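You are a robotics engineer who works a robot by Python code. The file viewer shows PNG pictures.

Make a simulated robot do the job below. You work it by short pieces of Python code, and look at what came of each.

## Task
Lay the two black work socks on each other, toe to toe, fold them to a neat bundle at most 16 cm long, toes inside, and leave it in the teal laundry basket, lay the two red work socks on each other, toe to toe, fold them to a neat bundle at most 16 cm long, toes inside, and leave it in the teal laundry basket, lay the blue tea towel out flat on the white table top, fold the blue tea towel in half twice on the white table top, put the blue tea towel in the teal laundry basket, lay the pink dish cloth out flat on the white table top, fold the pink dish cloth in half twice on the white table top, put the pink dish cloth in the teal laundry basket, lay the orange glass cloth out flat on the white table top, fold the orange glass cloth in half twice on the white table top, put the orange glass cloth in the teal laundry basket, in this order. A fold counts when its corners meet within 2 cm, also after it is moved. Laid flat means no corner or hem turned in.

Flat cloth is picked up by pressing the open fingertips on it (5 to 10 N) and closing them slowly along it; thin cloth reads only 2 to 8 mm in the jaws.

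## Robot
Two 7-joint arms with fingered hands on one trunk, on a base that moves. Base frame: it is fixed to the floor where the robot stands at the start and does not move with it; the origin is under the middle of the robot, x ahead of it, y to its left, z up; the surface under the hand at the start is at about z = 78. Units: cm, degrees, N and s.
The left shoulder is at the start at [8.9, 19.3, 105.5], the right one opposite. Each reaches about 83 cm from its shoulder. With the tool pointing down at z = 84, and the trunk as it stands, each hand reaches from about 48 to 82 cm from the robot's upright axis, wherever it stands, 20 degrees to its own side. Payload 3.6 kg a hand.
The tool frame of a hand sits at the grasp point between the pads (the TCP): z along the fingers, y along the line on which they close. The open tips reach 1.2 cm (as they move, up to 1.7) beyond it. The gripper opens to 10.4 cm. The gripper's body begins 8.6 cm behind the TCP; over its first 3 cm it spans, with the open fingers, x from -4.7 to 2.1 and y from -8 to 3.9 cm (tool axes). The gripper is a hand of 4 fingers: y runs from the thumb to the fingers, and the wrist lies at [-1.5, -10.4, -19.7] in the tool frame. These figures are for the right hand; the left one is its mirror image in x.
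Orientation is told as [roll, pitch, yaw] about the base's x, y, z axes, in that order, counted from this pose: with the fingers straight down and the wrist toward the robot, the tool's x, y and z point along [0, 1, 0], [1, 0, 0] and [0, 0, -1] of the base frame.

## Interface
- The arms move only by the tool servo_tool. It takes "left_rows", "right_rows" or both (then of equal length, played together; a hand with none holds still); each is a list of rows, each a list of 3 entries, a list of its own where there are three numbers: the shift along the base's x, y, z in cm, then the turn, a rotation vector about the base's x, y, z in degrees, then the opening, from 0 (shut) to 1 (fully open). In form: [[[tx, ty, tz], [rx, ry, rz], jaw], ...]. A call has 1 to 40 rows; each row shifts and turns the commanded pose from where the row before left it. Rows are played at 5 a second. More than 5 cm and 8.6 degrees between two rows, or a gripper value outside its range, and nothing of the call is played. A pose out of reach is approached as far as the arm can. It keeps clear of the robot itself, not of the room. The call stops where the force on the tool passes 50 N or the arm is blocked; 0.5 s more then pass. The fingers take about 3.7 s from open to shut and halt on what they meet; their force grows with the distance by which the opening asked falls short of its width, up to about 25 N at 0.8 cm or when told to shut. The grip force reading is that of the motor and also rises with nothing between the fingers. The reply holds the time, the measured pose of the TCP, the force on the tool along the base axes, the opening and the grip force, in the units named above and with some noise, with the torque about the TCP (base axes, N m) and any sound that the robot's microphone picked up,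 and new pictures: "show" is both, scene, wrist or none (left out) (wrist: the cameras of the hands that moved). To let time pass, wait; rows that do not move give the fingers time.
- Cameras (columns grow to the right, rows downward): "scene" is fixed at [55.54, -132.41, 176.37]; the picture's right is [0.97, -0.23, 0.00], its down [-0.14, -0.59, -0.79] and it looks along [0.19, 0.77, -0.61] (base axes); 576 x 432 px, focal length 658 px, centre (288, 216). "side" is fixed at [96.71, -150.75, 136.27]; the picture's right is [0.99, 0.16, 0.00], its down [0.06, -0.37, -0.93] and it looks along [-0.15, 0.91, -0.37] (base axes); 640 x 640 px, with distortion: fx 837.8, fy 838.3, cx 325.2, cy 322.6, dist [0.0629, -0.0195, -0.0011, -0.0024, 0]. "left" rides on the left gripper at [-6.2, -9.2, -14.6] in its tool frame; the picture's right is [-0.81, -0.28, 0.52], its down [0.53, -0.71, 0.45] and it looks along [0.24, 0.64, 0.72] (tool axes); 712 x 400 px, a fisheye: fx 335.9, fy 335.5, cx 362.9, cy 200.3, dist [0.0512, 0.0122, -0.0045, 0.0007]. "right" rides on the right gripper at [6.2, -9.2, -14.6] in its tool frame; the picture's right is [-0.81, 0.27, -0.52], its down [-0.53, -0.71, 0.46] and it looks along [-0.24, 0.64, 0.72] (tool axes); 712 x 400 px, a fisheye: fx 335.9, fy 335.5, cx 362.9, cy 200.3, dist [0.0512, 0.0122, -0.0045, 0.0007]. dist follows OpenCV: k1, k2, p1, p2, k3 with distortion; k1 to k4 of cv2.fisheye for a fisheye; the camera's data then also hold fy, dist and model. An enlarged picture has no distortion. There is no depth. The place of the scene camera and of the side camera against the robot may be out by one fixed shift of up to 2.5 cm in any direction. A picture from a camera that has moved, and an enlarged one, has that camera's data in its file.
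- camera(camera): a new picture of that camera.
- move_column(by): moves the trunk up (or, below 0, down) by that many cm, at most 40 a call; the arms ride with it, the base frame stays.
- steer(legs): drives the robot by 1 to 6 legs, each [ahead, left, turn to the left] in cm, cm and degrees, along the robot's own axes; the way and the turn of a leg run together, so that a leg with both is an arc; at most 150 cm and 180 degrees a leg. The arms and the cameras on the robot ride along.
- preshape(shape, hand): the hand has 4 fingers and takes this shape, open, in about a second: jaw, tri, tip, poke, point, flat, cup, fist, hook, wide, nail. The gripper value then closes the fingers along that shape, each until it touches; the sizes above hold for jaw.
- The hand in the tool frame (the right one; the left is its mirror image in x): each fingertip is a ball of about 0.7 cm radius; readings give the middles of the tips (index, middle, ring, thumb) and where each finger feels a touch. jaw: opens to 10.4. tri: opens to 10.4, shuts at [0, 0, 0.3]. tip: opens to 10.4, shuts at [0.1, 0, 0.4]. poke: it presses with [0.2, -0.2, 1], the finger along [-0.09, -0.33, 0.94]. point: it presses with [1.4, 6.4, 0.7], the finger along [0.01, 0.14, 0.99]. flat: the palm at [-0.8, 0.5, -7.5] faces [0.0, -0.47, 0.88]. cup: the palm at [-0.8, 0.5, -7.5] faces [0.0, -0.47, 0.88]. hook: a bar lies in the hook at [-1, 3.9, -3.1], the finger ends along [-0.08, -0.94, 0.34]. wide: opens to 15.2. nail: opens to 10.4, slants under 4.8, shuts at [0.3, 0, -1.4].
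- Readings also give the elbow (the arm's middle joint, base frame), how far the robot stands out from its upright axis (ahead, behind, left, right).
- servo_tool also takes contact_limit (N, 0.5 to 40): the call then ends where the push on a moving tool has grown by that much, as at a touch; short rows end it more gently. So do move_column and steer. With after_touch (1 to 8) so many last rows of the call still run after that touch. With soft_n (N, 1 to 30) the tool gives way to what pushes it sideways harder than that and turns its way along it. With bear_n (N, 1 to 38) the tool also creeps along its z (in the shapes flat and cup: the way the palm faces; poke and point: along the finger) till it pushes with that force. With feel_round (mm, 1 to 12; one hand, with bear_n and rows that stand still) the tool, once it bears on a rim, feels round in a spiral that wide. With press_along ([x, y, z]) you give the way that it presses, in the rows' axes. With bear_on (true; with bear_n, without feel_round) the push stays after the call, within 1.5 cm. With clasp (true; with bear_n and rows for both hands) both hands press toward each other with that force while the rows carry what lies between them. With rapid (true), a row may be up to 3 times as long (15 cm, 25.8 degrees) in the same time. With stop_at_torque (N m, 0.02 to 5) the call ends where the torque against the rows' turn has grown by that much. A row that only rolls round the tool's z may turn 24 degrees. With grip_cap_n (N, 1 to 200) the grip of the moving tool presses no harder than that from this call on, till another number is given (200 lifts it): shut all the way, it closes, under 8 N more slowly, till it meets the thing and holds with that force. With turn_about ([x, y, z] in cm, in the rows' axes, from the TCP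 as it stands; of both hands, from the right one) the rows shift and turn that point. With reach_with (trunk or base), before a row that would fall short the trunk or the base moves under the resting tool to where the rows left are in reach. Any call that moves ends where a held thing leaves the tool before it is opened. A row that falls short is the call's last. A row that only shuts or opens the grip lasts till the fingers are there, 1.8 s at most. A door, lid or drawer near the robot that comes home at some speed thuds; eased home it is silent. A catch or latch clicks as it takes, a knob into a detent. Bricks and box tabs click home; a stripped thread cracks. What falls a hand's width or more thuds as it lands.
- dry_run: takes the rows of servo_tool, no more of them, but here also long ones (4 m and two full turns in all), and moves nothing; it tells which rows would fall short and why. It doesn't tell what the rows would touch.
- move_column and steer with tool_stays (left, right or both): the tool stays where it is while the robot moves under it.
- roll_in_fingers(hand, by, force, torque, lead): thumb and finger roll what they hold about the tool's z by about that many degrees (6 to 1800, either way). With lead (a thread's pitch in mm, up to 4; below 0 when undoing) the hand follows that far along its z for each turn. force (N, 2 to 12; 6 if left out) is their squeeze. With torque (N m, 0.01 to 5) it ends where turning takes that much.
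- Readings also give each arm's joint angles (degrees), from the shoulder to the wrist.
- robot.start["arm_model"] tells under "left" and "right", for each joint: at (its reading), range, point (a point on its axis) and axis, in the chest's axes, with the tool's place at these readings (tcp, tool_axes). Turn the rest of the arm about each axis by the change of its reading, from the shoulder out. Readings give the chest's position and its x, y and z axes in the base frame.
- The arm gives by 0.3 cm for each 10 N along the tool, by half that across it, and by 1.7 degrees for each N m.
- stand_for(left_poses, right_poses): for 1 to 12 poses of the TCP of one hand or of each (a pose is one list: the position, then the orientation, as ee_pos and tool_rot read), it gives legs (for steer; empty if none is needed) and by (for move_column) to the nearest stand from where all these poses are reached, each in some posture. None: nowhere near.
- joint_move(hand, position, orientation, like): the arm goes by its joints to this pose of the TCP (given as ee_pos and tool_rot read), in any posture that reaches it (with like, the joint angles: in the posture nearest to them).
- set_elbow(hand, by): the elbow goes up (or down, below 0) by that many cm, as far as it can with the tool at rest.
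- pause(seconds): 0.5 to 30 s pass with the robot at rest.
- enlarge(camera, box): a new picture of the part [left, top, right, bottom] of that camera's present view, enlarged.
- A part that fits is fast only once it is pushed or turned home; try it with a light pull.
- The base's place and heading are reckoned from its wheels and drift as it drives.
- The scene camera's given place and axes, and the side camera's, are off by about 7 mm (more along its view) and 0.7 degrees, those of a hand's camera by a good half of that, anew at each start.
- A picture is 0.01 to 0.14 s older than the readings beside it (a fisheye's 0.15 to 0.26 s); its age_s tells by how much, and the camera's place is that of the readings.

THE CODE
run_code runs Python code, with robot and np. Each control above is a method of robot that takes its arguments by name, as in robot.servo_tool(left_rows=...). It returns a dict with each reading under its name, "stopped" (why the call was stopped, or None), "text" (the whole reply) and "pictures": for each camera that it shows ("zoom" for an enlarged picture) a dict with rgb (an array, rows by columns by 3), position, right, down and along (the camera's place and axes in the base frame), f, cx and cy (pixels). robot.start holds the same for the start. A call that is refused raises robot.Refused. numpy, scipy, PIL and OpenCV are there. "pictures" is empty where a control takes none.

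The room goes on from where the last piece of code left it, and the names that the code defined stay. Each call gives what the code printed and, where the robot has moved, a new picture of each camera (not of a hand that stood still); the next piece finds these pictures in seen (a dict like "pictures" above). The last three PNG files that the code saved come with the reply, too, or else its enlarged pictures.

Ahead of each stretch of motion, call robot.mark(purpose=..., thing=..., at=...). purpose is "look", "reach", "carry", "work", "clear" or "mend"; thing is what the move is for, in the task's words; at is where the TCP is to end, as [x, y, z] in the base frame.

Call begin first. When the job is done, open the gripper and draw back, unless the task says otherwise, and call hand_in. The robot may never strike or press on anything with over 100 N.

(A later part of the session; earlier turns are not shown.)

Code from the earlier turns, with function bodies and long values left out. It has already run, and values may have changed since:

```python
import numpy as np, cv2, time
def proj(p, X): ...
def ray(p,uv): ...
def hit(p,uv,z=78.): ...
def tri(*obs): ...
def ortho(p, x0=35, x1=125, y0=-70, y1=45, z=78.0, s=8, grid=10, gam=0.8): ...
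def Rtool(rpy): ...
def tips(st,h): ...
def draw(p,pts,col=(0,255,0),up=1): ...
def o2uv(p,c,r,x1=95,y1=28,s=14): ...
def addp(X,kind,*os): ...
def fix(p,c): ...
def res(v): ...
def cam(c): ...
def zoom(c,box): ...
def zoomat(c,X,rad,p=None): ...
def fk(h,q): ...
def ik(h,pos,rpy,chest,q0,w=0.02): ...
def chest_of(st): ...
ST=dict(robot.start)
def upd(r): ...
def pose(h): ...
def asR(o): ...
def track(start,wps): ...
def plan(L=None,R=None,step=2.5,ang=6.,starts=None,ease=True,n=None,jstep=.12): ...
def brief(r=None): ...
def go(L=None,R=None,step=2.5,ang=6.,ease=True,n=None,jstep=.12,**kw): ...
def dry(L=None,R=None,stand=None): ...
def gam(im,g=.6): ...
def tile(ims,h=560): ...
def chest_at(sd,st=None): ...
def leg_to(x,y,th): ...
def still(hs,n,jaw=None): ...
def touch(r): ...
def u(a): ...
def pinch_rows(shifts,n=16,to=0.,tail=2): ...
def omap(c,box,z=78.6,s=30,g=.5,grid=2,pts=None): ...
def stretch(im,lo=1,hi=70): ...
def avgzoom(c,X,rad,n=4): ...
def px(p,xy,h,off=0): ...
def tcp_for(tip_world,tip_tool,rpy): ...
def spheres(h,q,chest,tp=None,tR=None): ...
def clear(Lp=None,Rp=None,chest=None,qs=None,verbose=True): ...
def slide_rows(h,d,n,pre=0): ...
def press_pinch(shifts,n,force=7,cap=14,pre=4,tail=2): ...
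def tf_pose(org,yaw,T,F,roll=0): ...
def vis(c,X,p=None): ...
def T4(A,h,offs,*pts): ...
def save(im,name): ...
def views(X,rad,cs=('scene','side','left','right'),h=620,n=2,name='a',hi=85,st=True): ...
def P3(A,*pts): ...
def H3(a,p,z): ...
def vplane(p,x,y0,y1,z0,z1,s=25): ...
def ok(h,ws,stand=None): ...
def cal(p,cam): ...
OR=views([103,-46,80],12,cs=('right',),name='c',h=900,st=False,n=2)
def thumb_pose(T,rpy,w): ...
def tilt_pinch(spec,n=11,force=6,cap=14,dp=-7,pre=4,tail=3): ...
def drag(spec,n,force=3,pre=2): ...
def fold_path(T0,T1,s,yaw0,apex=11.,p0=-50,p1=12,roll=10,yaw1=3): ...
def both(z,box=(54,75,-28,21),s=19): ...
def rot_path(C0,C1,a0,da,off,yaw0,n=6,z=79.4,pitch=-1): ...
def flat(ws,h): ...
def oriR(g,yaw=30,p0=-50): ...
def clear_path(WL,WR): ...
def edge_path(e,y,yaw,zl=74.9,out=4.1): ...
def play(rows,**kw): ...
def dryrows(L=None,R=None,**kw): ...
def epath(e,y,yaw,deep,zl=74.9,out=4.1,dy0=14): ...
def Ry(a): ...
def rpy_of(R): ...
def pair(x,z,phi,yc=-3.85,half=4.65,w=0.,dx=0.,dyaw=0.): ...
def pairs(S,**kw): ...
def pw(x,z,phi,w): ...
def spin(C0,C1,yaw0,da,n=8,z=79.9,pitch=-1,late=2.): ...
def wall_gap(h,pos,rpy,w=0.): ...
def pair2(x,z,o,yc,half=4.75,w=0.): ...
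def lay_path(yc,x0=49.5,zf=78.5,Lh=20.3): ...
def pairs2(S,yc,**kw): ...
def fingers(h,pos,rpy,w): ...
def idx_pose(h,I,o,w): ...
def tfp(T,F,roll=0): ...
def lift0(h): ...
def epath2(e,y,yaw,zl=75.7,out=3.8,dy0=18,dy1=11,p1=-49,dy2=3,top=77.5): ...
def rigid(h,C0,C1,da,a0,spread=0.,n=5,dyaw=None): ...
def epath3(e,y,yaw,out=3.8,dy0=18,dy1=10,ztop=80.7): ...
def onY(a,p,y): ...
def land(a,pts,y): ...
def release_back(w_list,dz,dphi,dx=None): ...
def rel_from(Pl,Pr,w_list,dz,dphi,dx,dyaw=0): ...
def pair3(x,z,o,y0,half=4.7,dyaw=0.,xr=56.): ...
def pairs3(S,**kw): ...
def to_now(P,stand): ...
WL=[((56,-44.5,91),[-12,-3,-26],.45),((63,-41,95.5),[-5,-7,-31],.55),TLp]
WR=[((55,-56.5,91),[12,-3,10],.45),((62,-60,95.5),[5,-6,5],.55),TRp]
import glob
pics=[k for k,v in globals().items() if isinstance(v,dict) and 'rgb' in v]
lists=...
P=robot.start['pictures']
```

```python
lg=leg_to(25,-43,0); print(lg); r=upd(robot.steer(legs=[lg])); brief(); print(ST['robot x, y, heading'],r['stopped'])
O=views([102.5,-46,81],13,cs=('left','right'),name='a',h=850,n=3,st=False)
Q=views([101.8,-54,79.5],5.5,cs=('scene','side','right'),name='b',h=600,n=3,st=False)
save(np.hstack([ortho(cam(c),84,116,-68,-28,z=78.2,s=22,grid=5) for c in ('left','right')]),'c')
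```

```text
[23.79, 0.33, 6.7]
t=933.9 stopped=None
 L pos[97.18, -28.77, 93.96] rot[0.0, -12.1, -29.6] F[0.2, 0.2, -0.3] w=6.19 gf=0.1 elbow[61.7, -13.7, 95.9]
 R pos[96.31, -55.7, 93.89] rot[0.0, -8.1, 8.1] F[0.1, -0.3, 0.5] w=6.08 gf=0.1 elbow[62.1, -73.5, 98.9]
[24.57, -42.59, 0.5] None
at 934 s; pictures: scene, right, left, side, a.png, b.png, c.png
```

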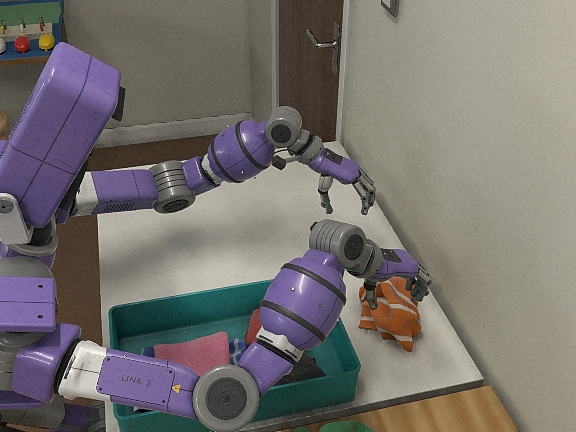

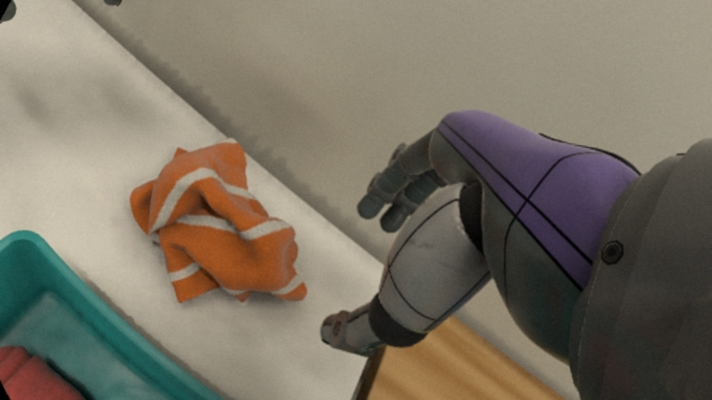

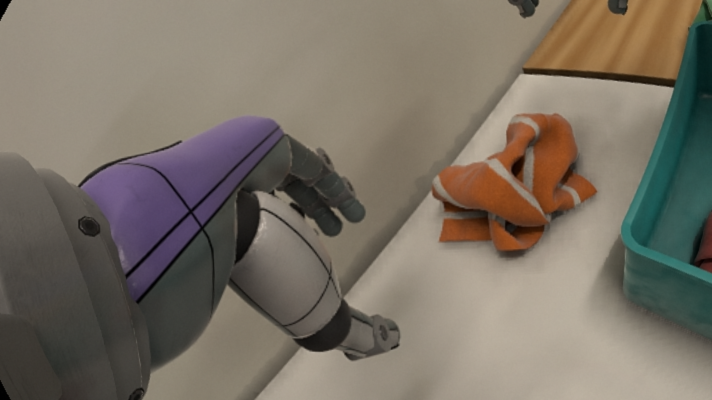

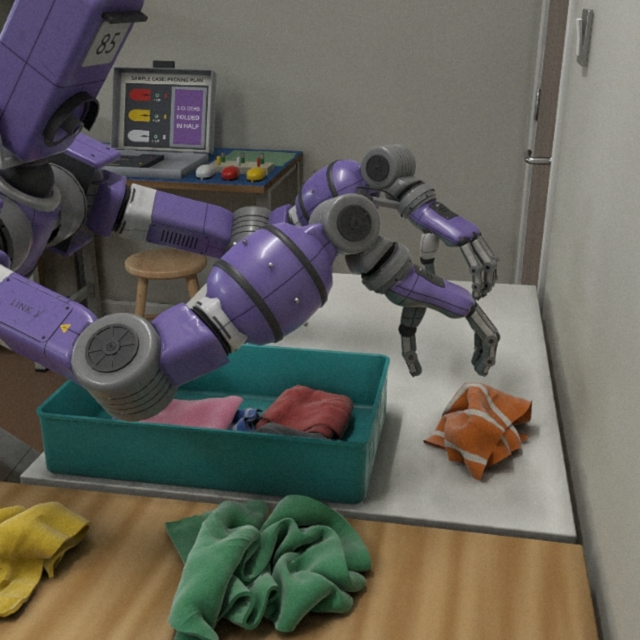

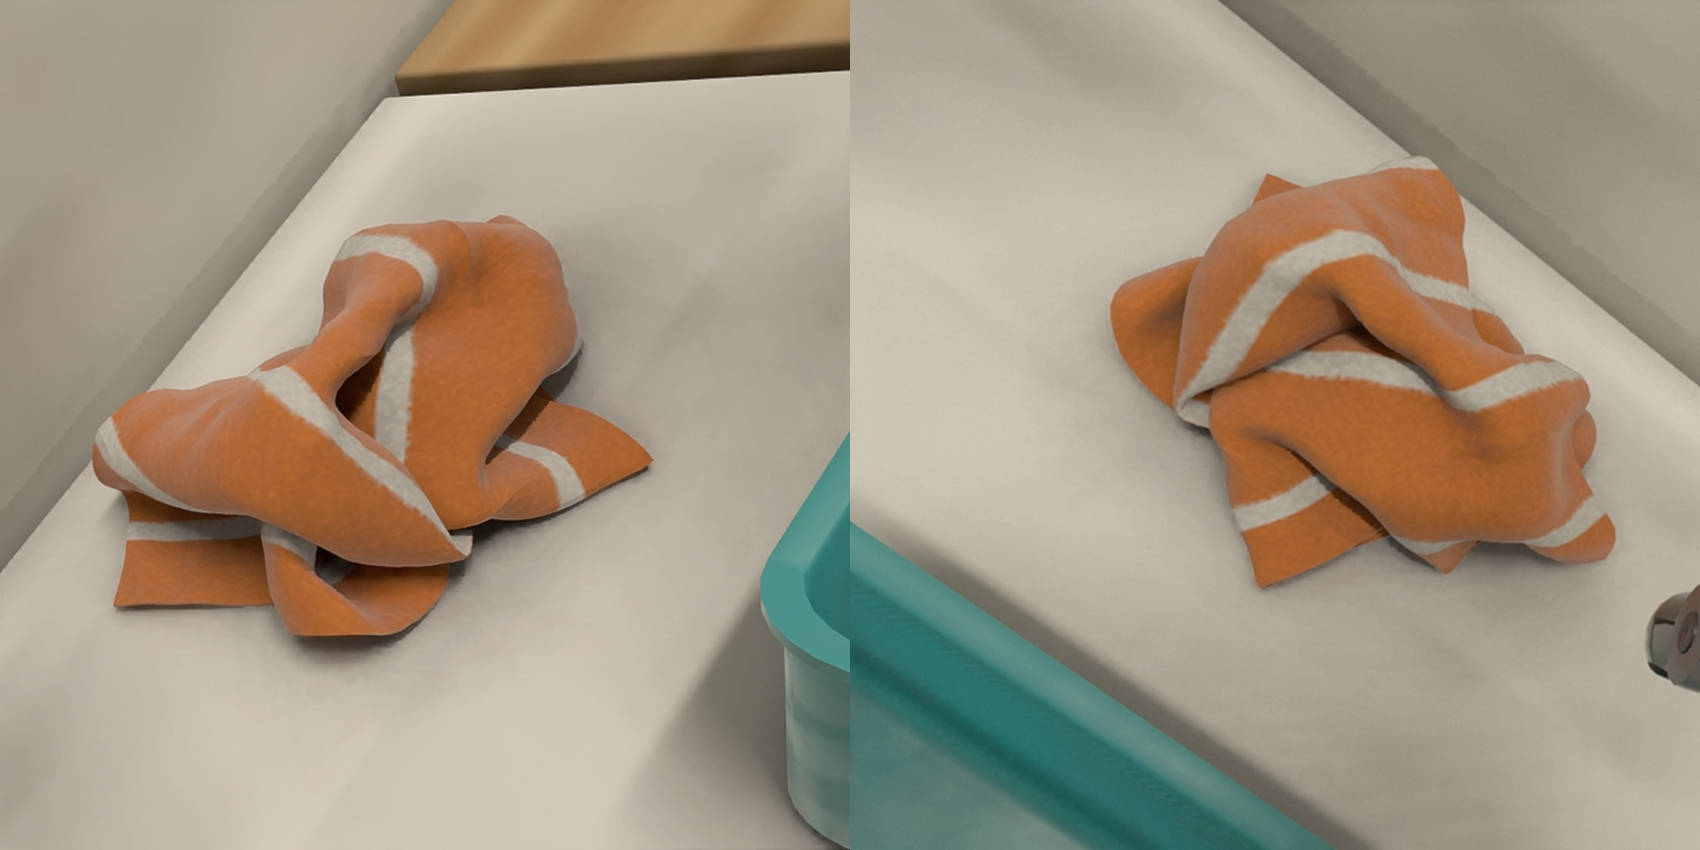

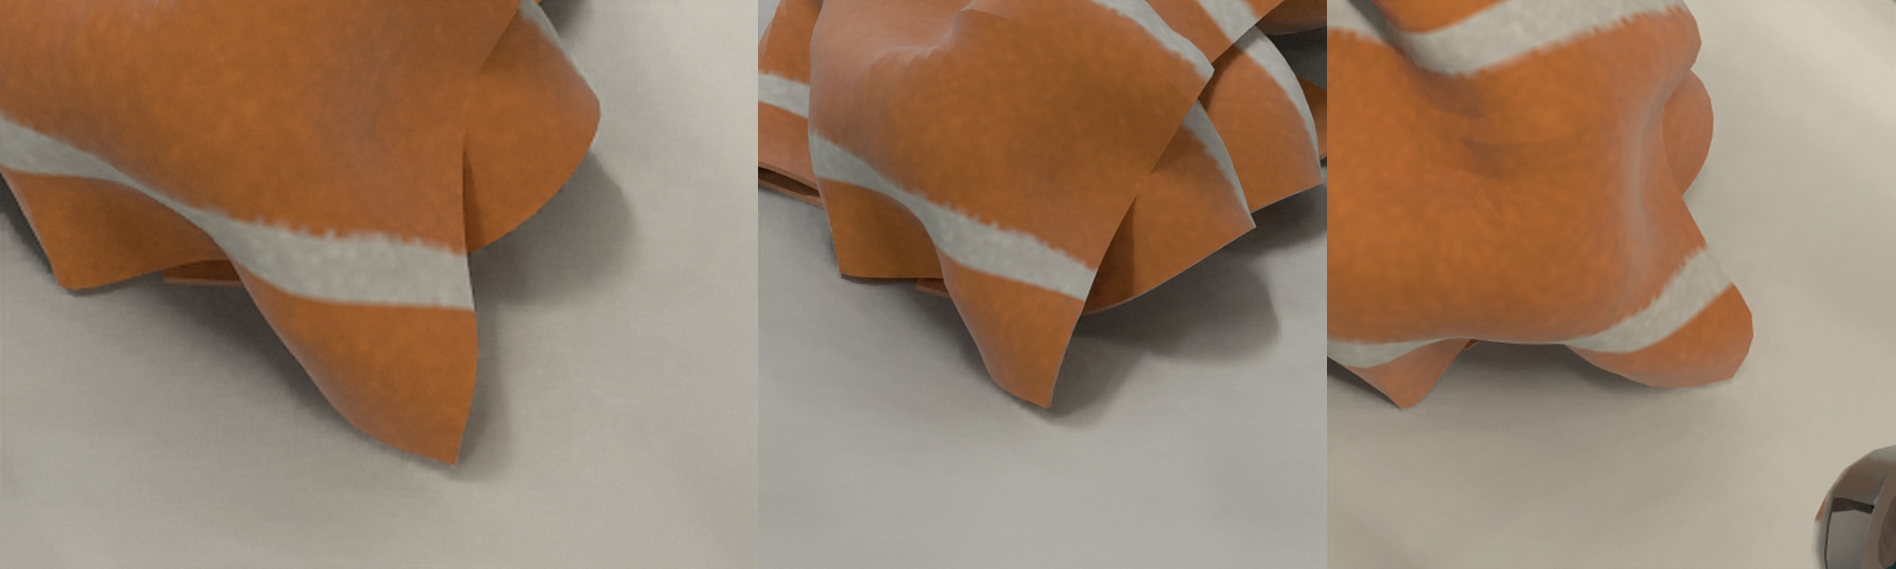

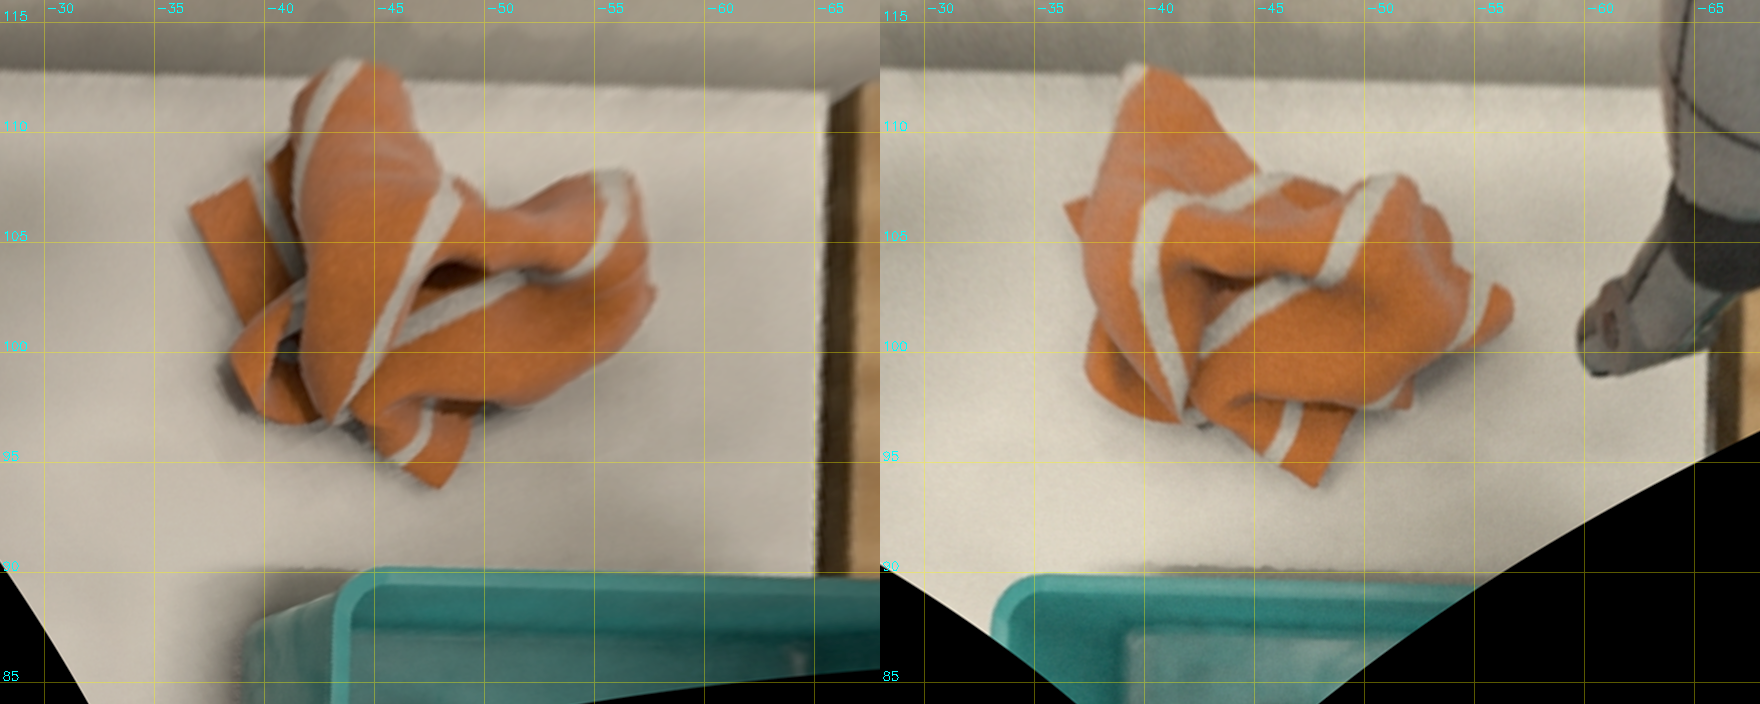

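```python
pts={'tip':((456,463),(1049,407),None),'stripe-edge lo':((473,309),(1084,299),(1731,283)),'stripe-edge hi':((467,252),(1096,269),(1706,249)),'hem fold':((72,288),(843,276),(1404,408)),'stripe2 edge':(None,(1213,70),None),'hem belly':((350,420),(990,370),(1660,386))}
for k,p in pts.items():
    if sum(q is not None for q in p)>1: print(k,P3(Q,*p))
print('C',P3(O,(114,606),(1268,174)),'tipB',P3(O,(652,460),(1261,587)),'top stripe',P3(O,(250,375),(1370,240)))
for y in (-54.0,):
    for o in ([0,-3,0],[0,-8,0],[0,-5,-20],[0,-5,25],[0,-5,60]):
        print(o,dry(None,[((102,y,79.3),o,.6)]).split('\n')[0][:160])
```

```text
tip (array([102.08, -56.46,  78.14]), [0.03, 0.03])
stripe-edge lo (array([102.43, -55.48,  79.94]), [0.23, 0.18, 0.38])
stripe-edge hi (array([102.63, -54.68,  80.15]), [0.27, 0.19, 0.44])
hem fold (array([ 97.87, -52.05,  77.97]), [0.26, 0.12, 0.37])
hem belly (array([100.74, -55.62,  78.28]), [0.19, 0.17, 0.34])
C (array([106.43, -36.48,  78.38]), [0.06, 0.06]) tipB (array([ 93.71, -47.81,  78.42]), [0.03, 0.03]) top stripe (array([101.94, -43.35,  84.97]), [0.15, 0.15])
[0, -3, 0] every row is in reach
[0, -8, 0] every row is in reach
[0, -5, -20] every row is in reach
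[0, -5, 25] every row is in reach
[0, -5, 60] right hand would fall short: row 1 (row 1: the arm is stretched; short by 3.2 cm and 10.0 degrees; the last pose is in reach with the trunk moved by -15.0 cm; w
at 934 s; pictures: scene, side
```

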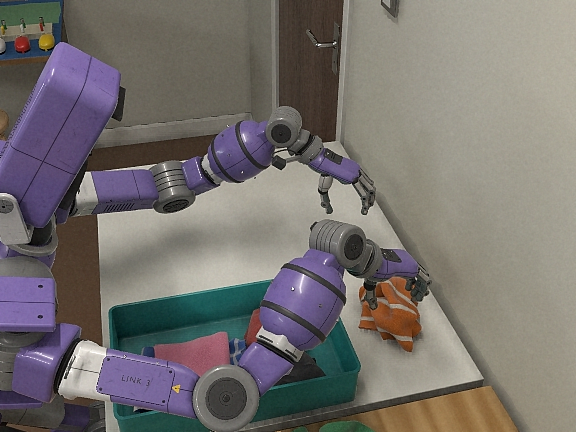

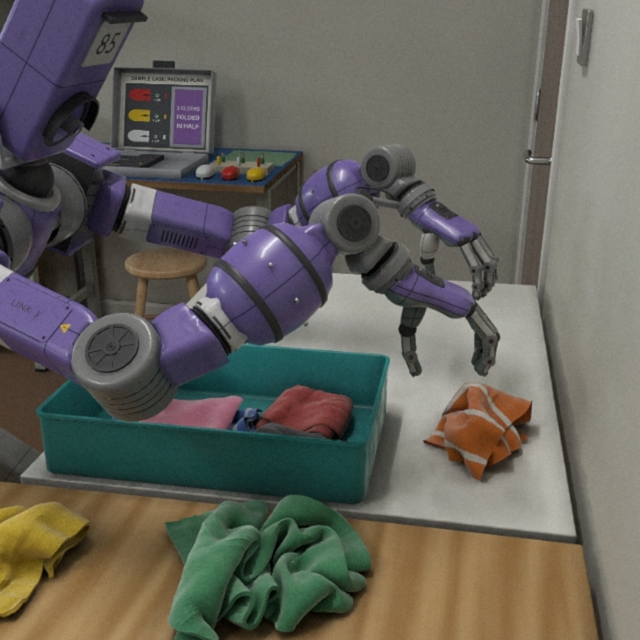

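```python
robot.mark(purpose='reach',thing='orange glass cloth',at=[101.5,-54.7,79.4])
o=[0,-2,0]
W=[((100.5,-55.2,87),[0,-4,3],.5),((101.5,-54.9,82.5),o,.44),((101.5,-54.8,80.0),o,.44)]
t=dryrows(None,W,step=2.); print(t)
r=go(None,W,step=2.); touch(r); clear()
Q=views([101.6,-54.8,79.8],4.5,cs=('scene','side','right'),name='b',h=600,n=2,st=False)
```

```text
N=10 every row is in reach
t=936.3 stopped=None
 L pos[97.2, -28.76, 94.01] rot[0.0, -12.1, -29.6] F[0.1, 0.2, -0.3] w=6.19 gf=0.0 elbow[61.8, -13.7, 95.9]
 R pos[101.51, -54.84, 80.01] rot[-0.2, -2.0, 0.3] F[0.3, -0.4, 0.4] w=4.64 gf=0.1 elbow[63.4, -66.4, 96.3]
   left_fingertips: [[-0.6, 3.72, 0.38], [1.09, 3.73, 0.44], [2.8, 3.81, 0.12], [-0.05, -3.92, 0.29]]
   right_fingertips: [[0.59, 3.04, 0.4], [-1.07, 2.97, 0.4], [-2.81, 2.94, 0.02], [0.01, -3.1, 0.27]]
gap (15.5, 'fingers', 'cam') lowest (84.0, 'right', 'knuckle') err 0 0
at 936 s; pictures: scene, right, side, b.png
```

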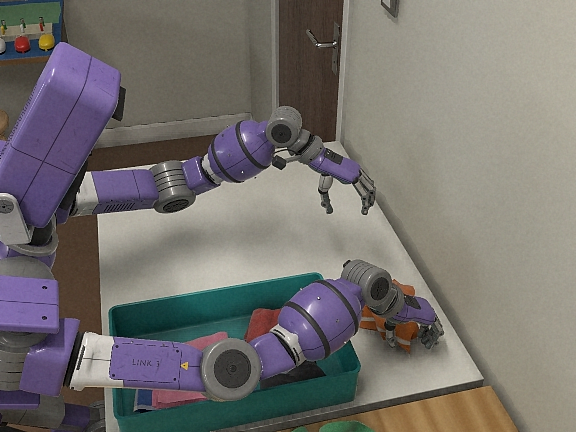

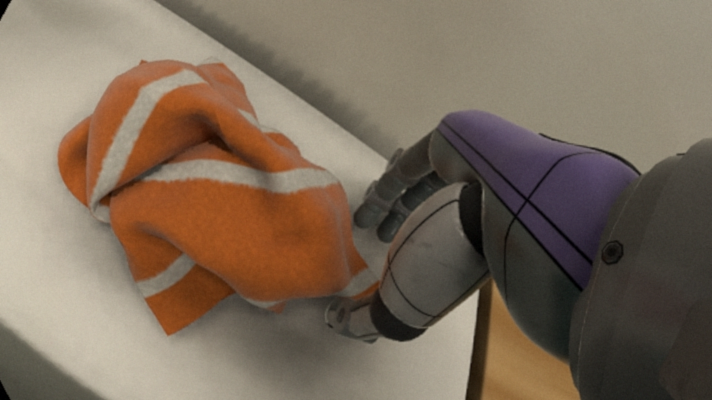

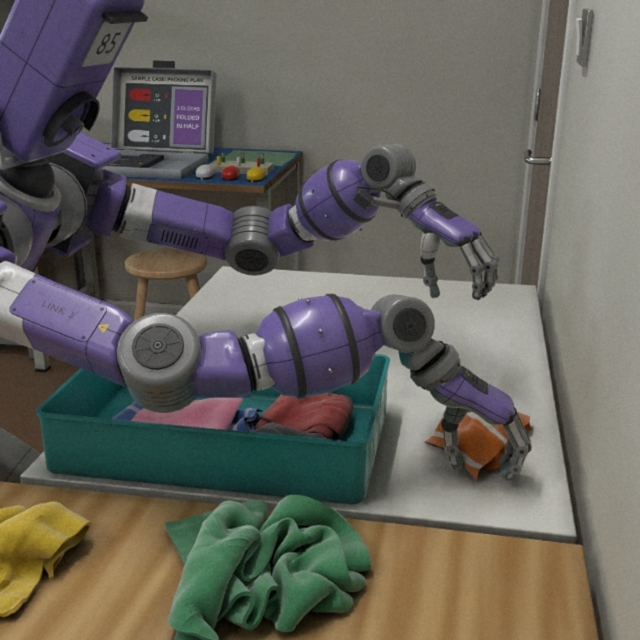

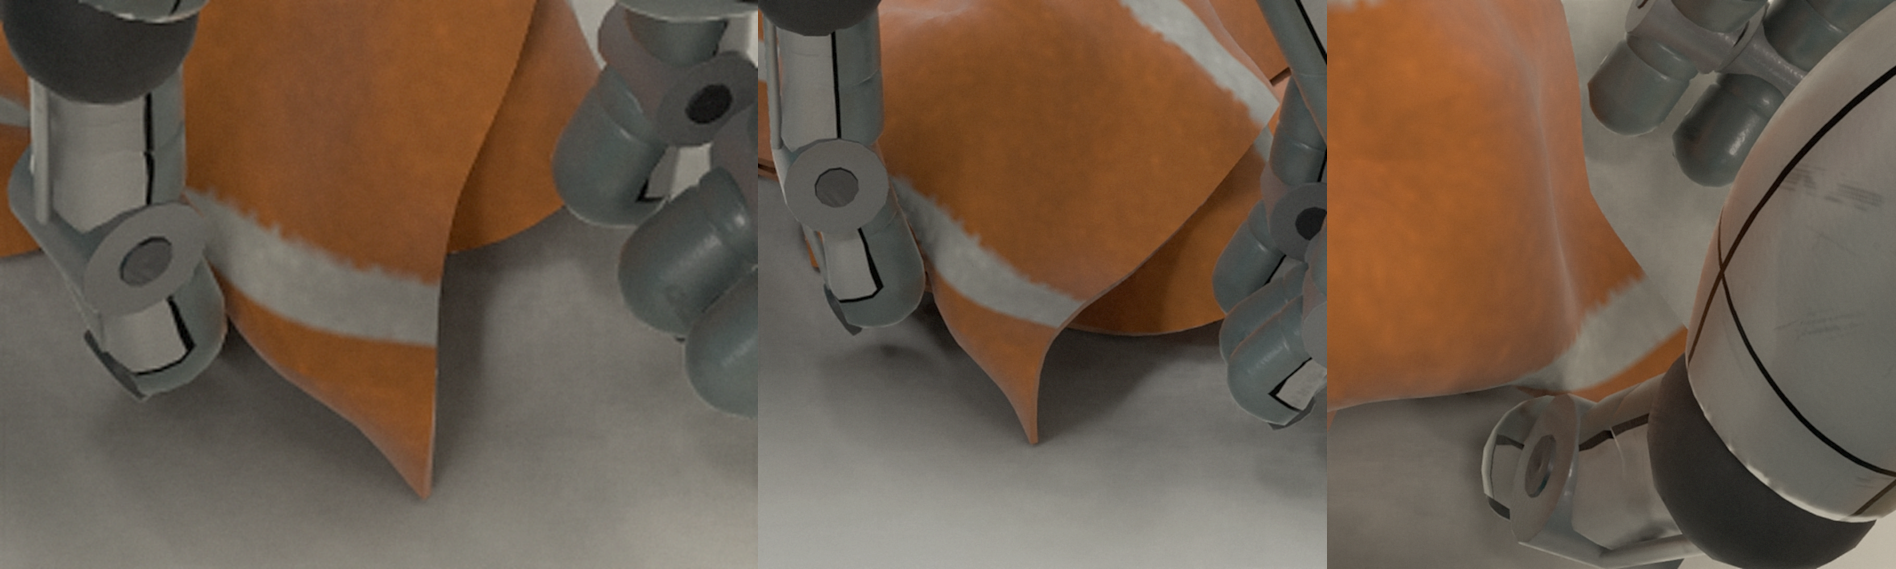

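```python
W=[((101.4,-54.9,79.45),o,.36),((101.2,-54.9,79.4),o,0.)]
rows=plan(None,W,step=1.,jstep=.045,ease=False); rows['right_rows']+=[[[0,0,0],[0,0,0],0.]]*3
r=play(rows,grip_cap_n=12); brief(); touch(r)
Q=views([101.3,-54.8,79.8],4.,cs=('scene','side','right'),name='a',h=600,n=2,st=False)
```

```text
t=939.8 stopped=None
 L pos[97.19, -28.76, 94.01] rot[0.0, -12.1, -29.6] F[0.1, 0.2, -0.3] w=6.19 gf=0.1 elbow[61.8, -13.7, 95.9]
 R pos[101.19, -54.84, 79.47] rot[0.3, -2.2, -0.3] F[0.2, -0.6, 0.5] w=0.59 gf=12.0 elbow[63.1, -66.8, 95.7]
   left_fingertips: [[-0.6, 3.72, 0.38], [1.09, 3.73, 0.44], [2.8, 3.81, 0.12], [-0.05, -3.92, 0.29]]
   right_fingertips: [[0.61, 0.96, 0.4], [-1.06, 0.87, 0.4], [-2.66, 0.58, 0.1], [0.06, -0.41, 0.09]]
at 940 s; pictures: scene, right, side, a.png
```

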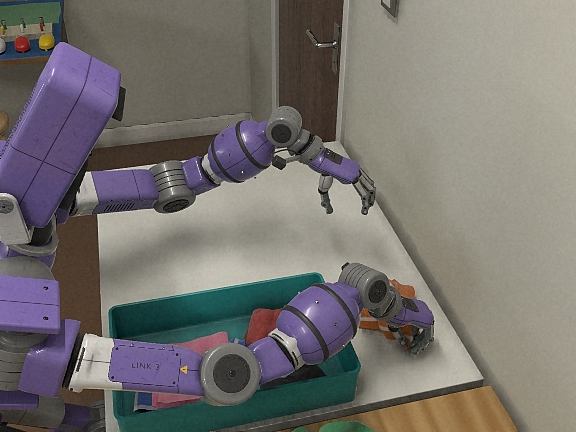

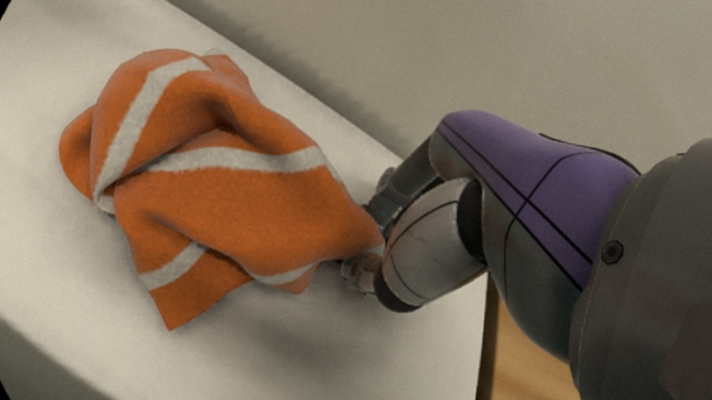

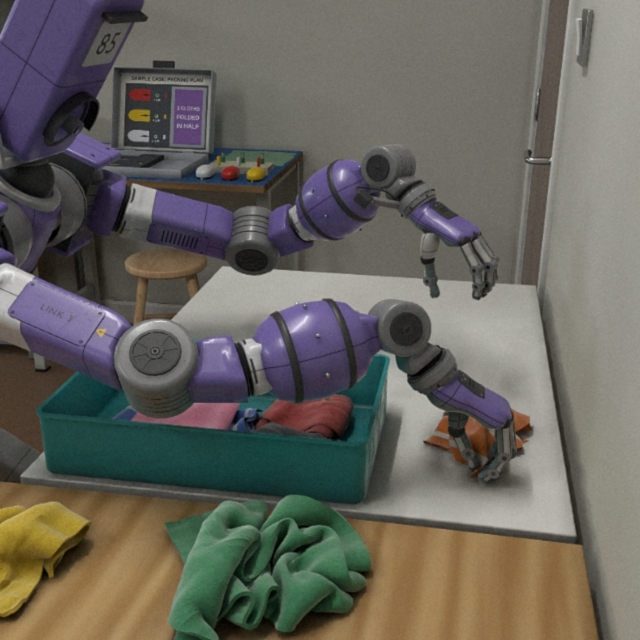

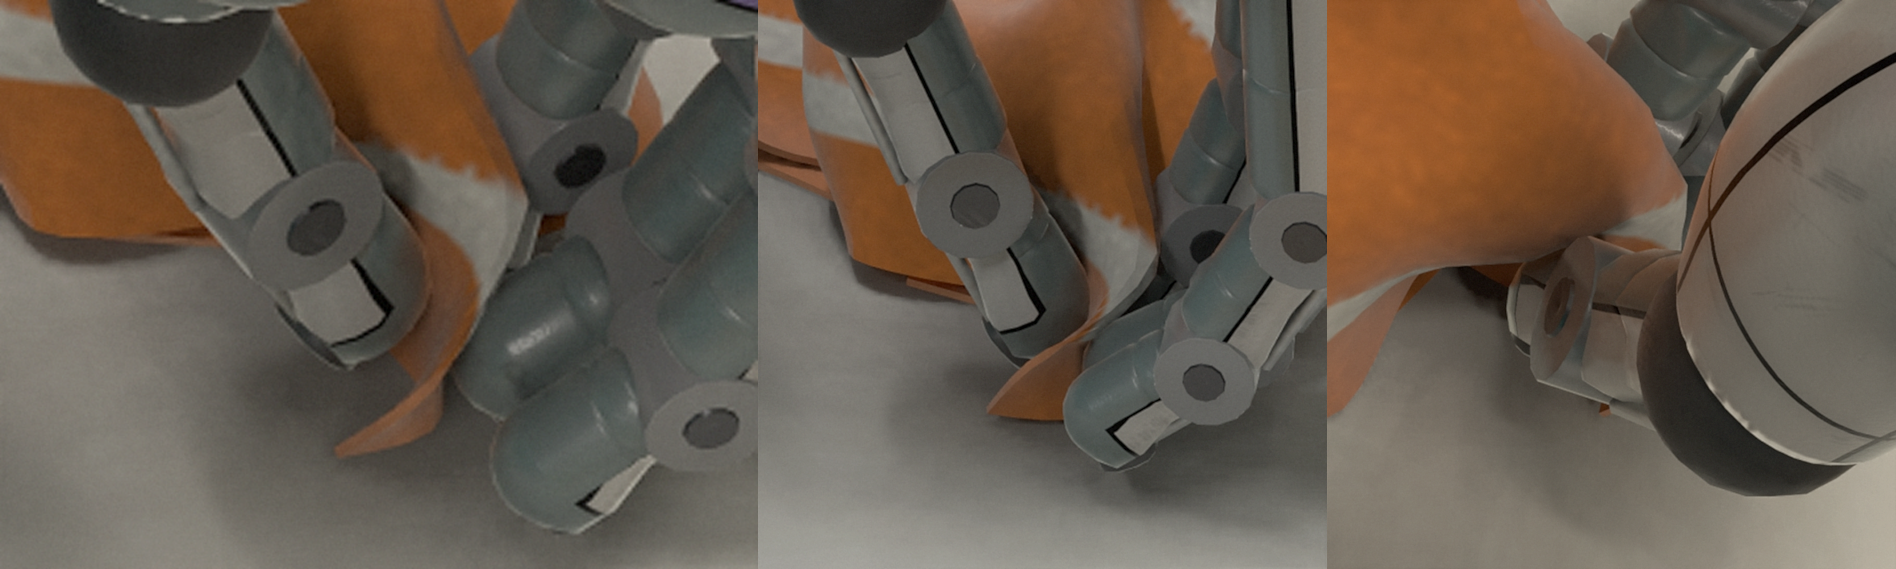

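```python
robot.mark(purpose='carry',thing='orange glass cloth',at=[97,-49,110])
WR=[((101,-54.5,84),[0,-4,0],0),((99.5,-51.5,96),[0,-12,3],0),((98,-49,109),[0,-22,6],0)]
WL=[((97,-28,94.3),[0,-12,-31],.6),((96,-25,95),[0,-14,-38],.6),((95,-23,96),[0,-16,-44],.6)]
t=dryrows(WL,WR,step=2.4); print(t); clear_path(WL,WR)
if 'every' in t:
    r=go(WL,WR,step=2.4); touch(r)
    O=views([101,-46,92],19,cs=('scene','side','left'),name='a',h=700,n=1,st=False)
```

```text
N=15 every row is in reach
(16.0, 'knuckle', 'cam') (18.2, 'cam', 'cam') (22.1, 'fingers', 'thumbtip') 
t=943.4 stopped=None
 L pos[95.02, -23.04, 96.03] rot[-0.1, -16.0, -44.0] F[0.1, 0.2, -0.2] w=6.19 gf=0.1 elbow[60.5, -10.0, 96.6]
 R pos[97.97, -49.06, 108.91] rot[0.1, -21.7, 5.9] F[-1.1, -0.8, 0.8] w=0.61 gf=12.0 elbow[64.6, -68.0, 105.6]
   left_fingertips: [[-0.6, 3.72, 0.38], [1.09, 3.73, 0.44], [2.8, 3.81, 0.12], [-0.05, -3.92, 0.29]]
   right_fingertips: [[0.61, 0.96, 0.4], [-1.06, 0.86, 0.35], [-2.69, 0.59, 0.12], [0.06, -0.41, 0.09]]
at 946 s; pictures: scene, right, left, side, a.png
```

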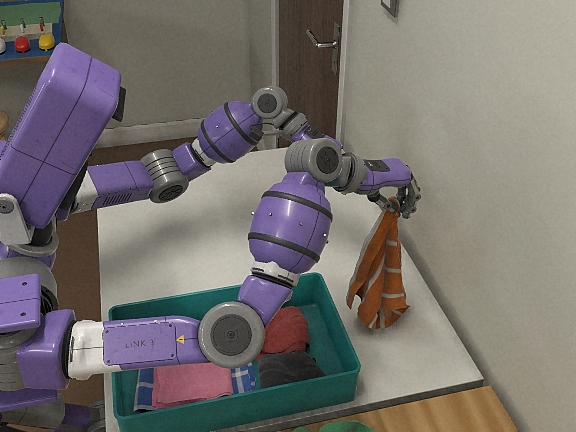

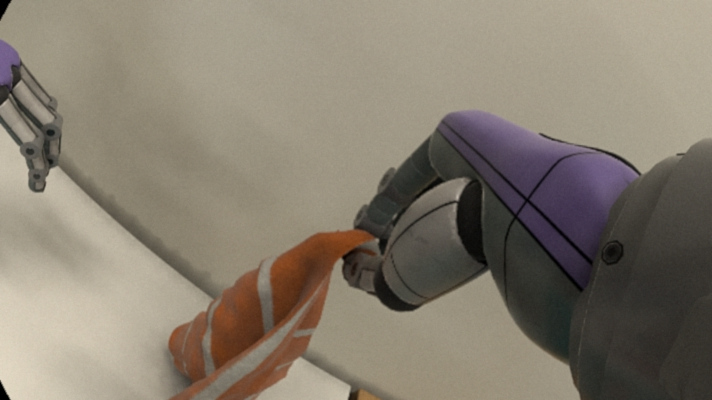

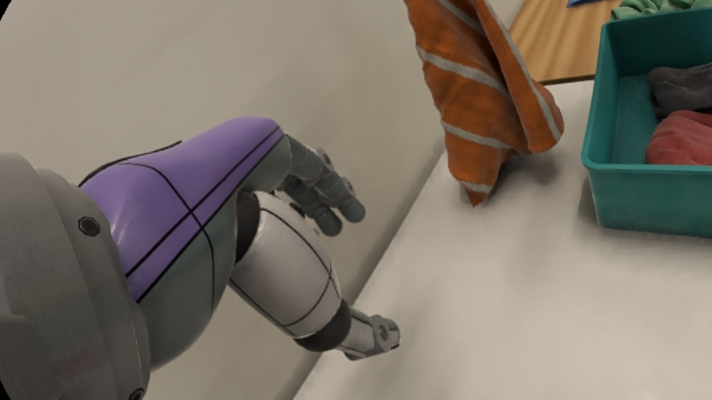

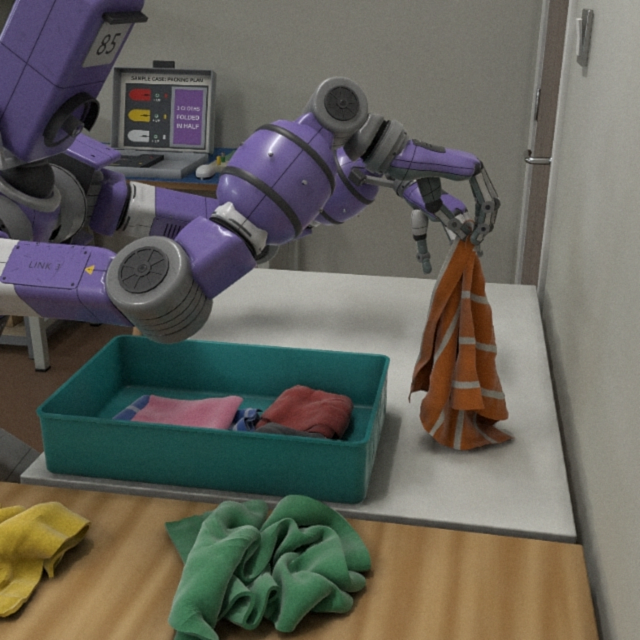

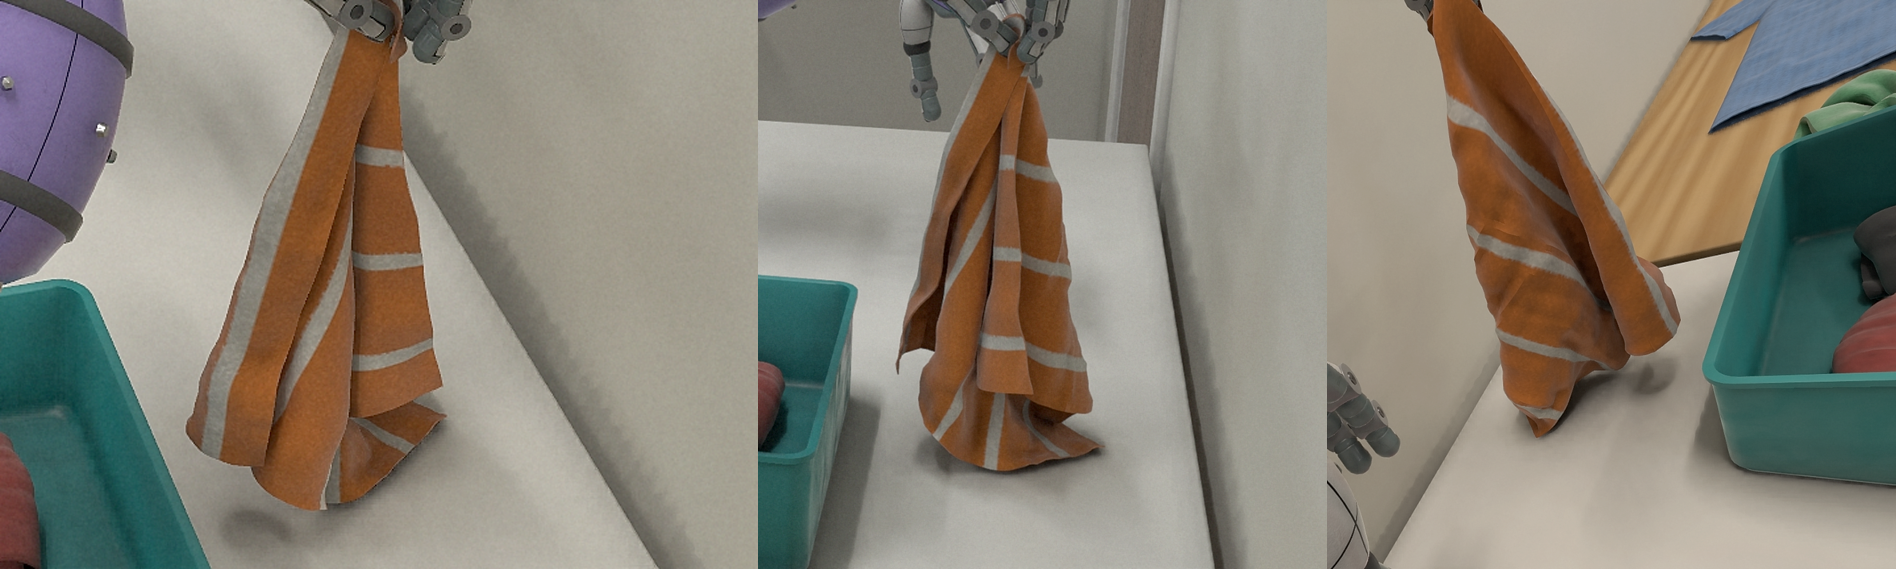

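```python
O=views([98,-48,85],10,cs=('scene','side'),name='a',h=800,n=2,st=False)
O2=views([98,-48,85],11,cs=('left','right'),name='b',h=800,n=2,st=False)
G_=views([98,-49,108],4,cs=('scene','side','right'),name='c',h=560,n=2,st=False)
```

```text
at 946 s; pictures: a.png, b.png, c.png
```

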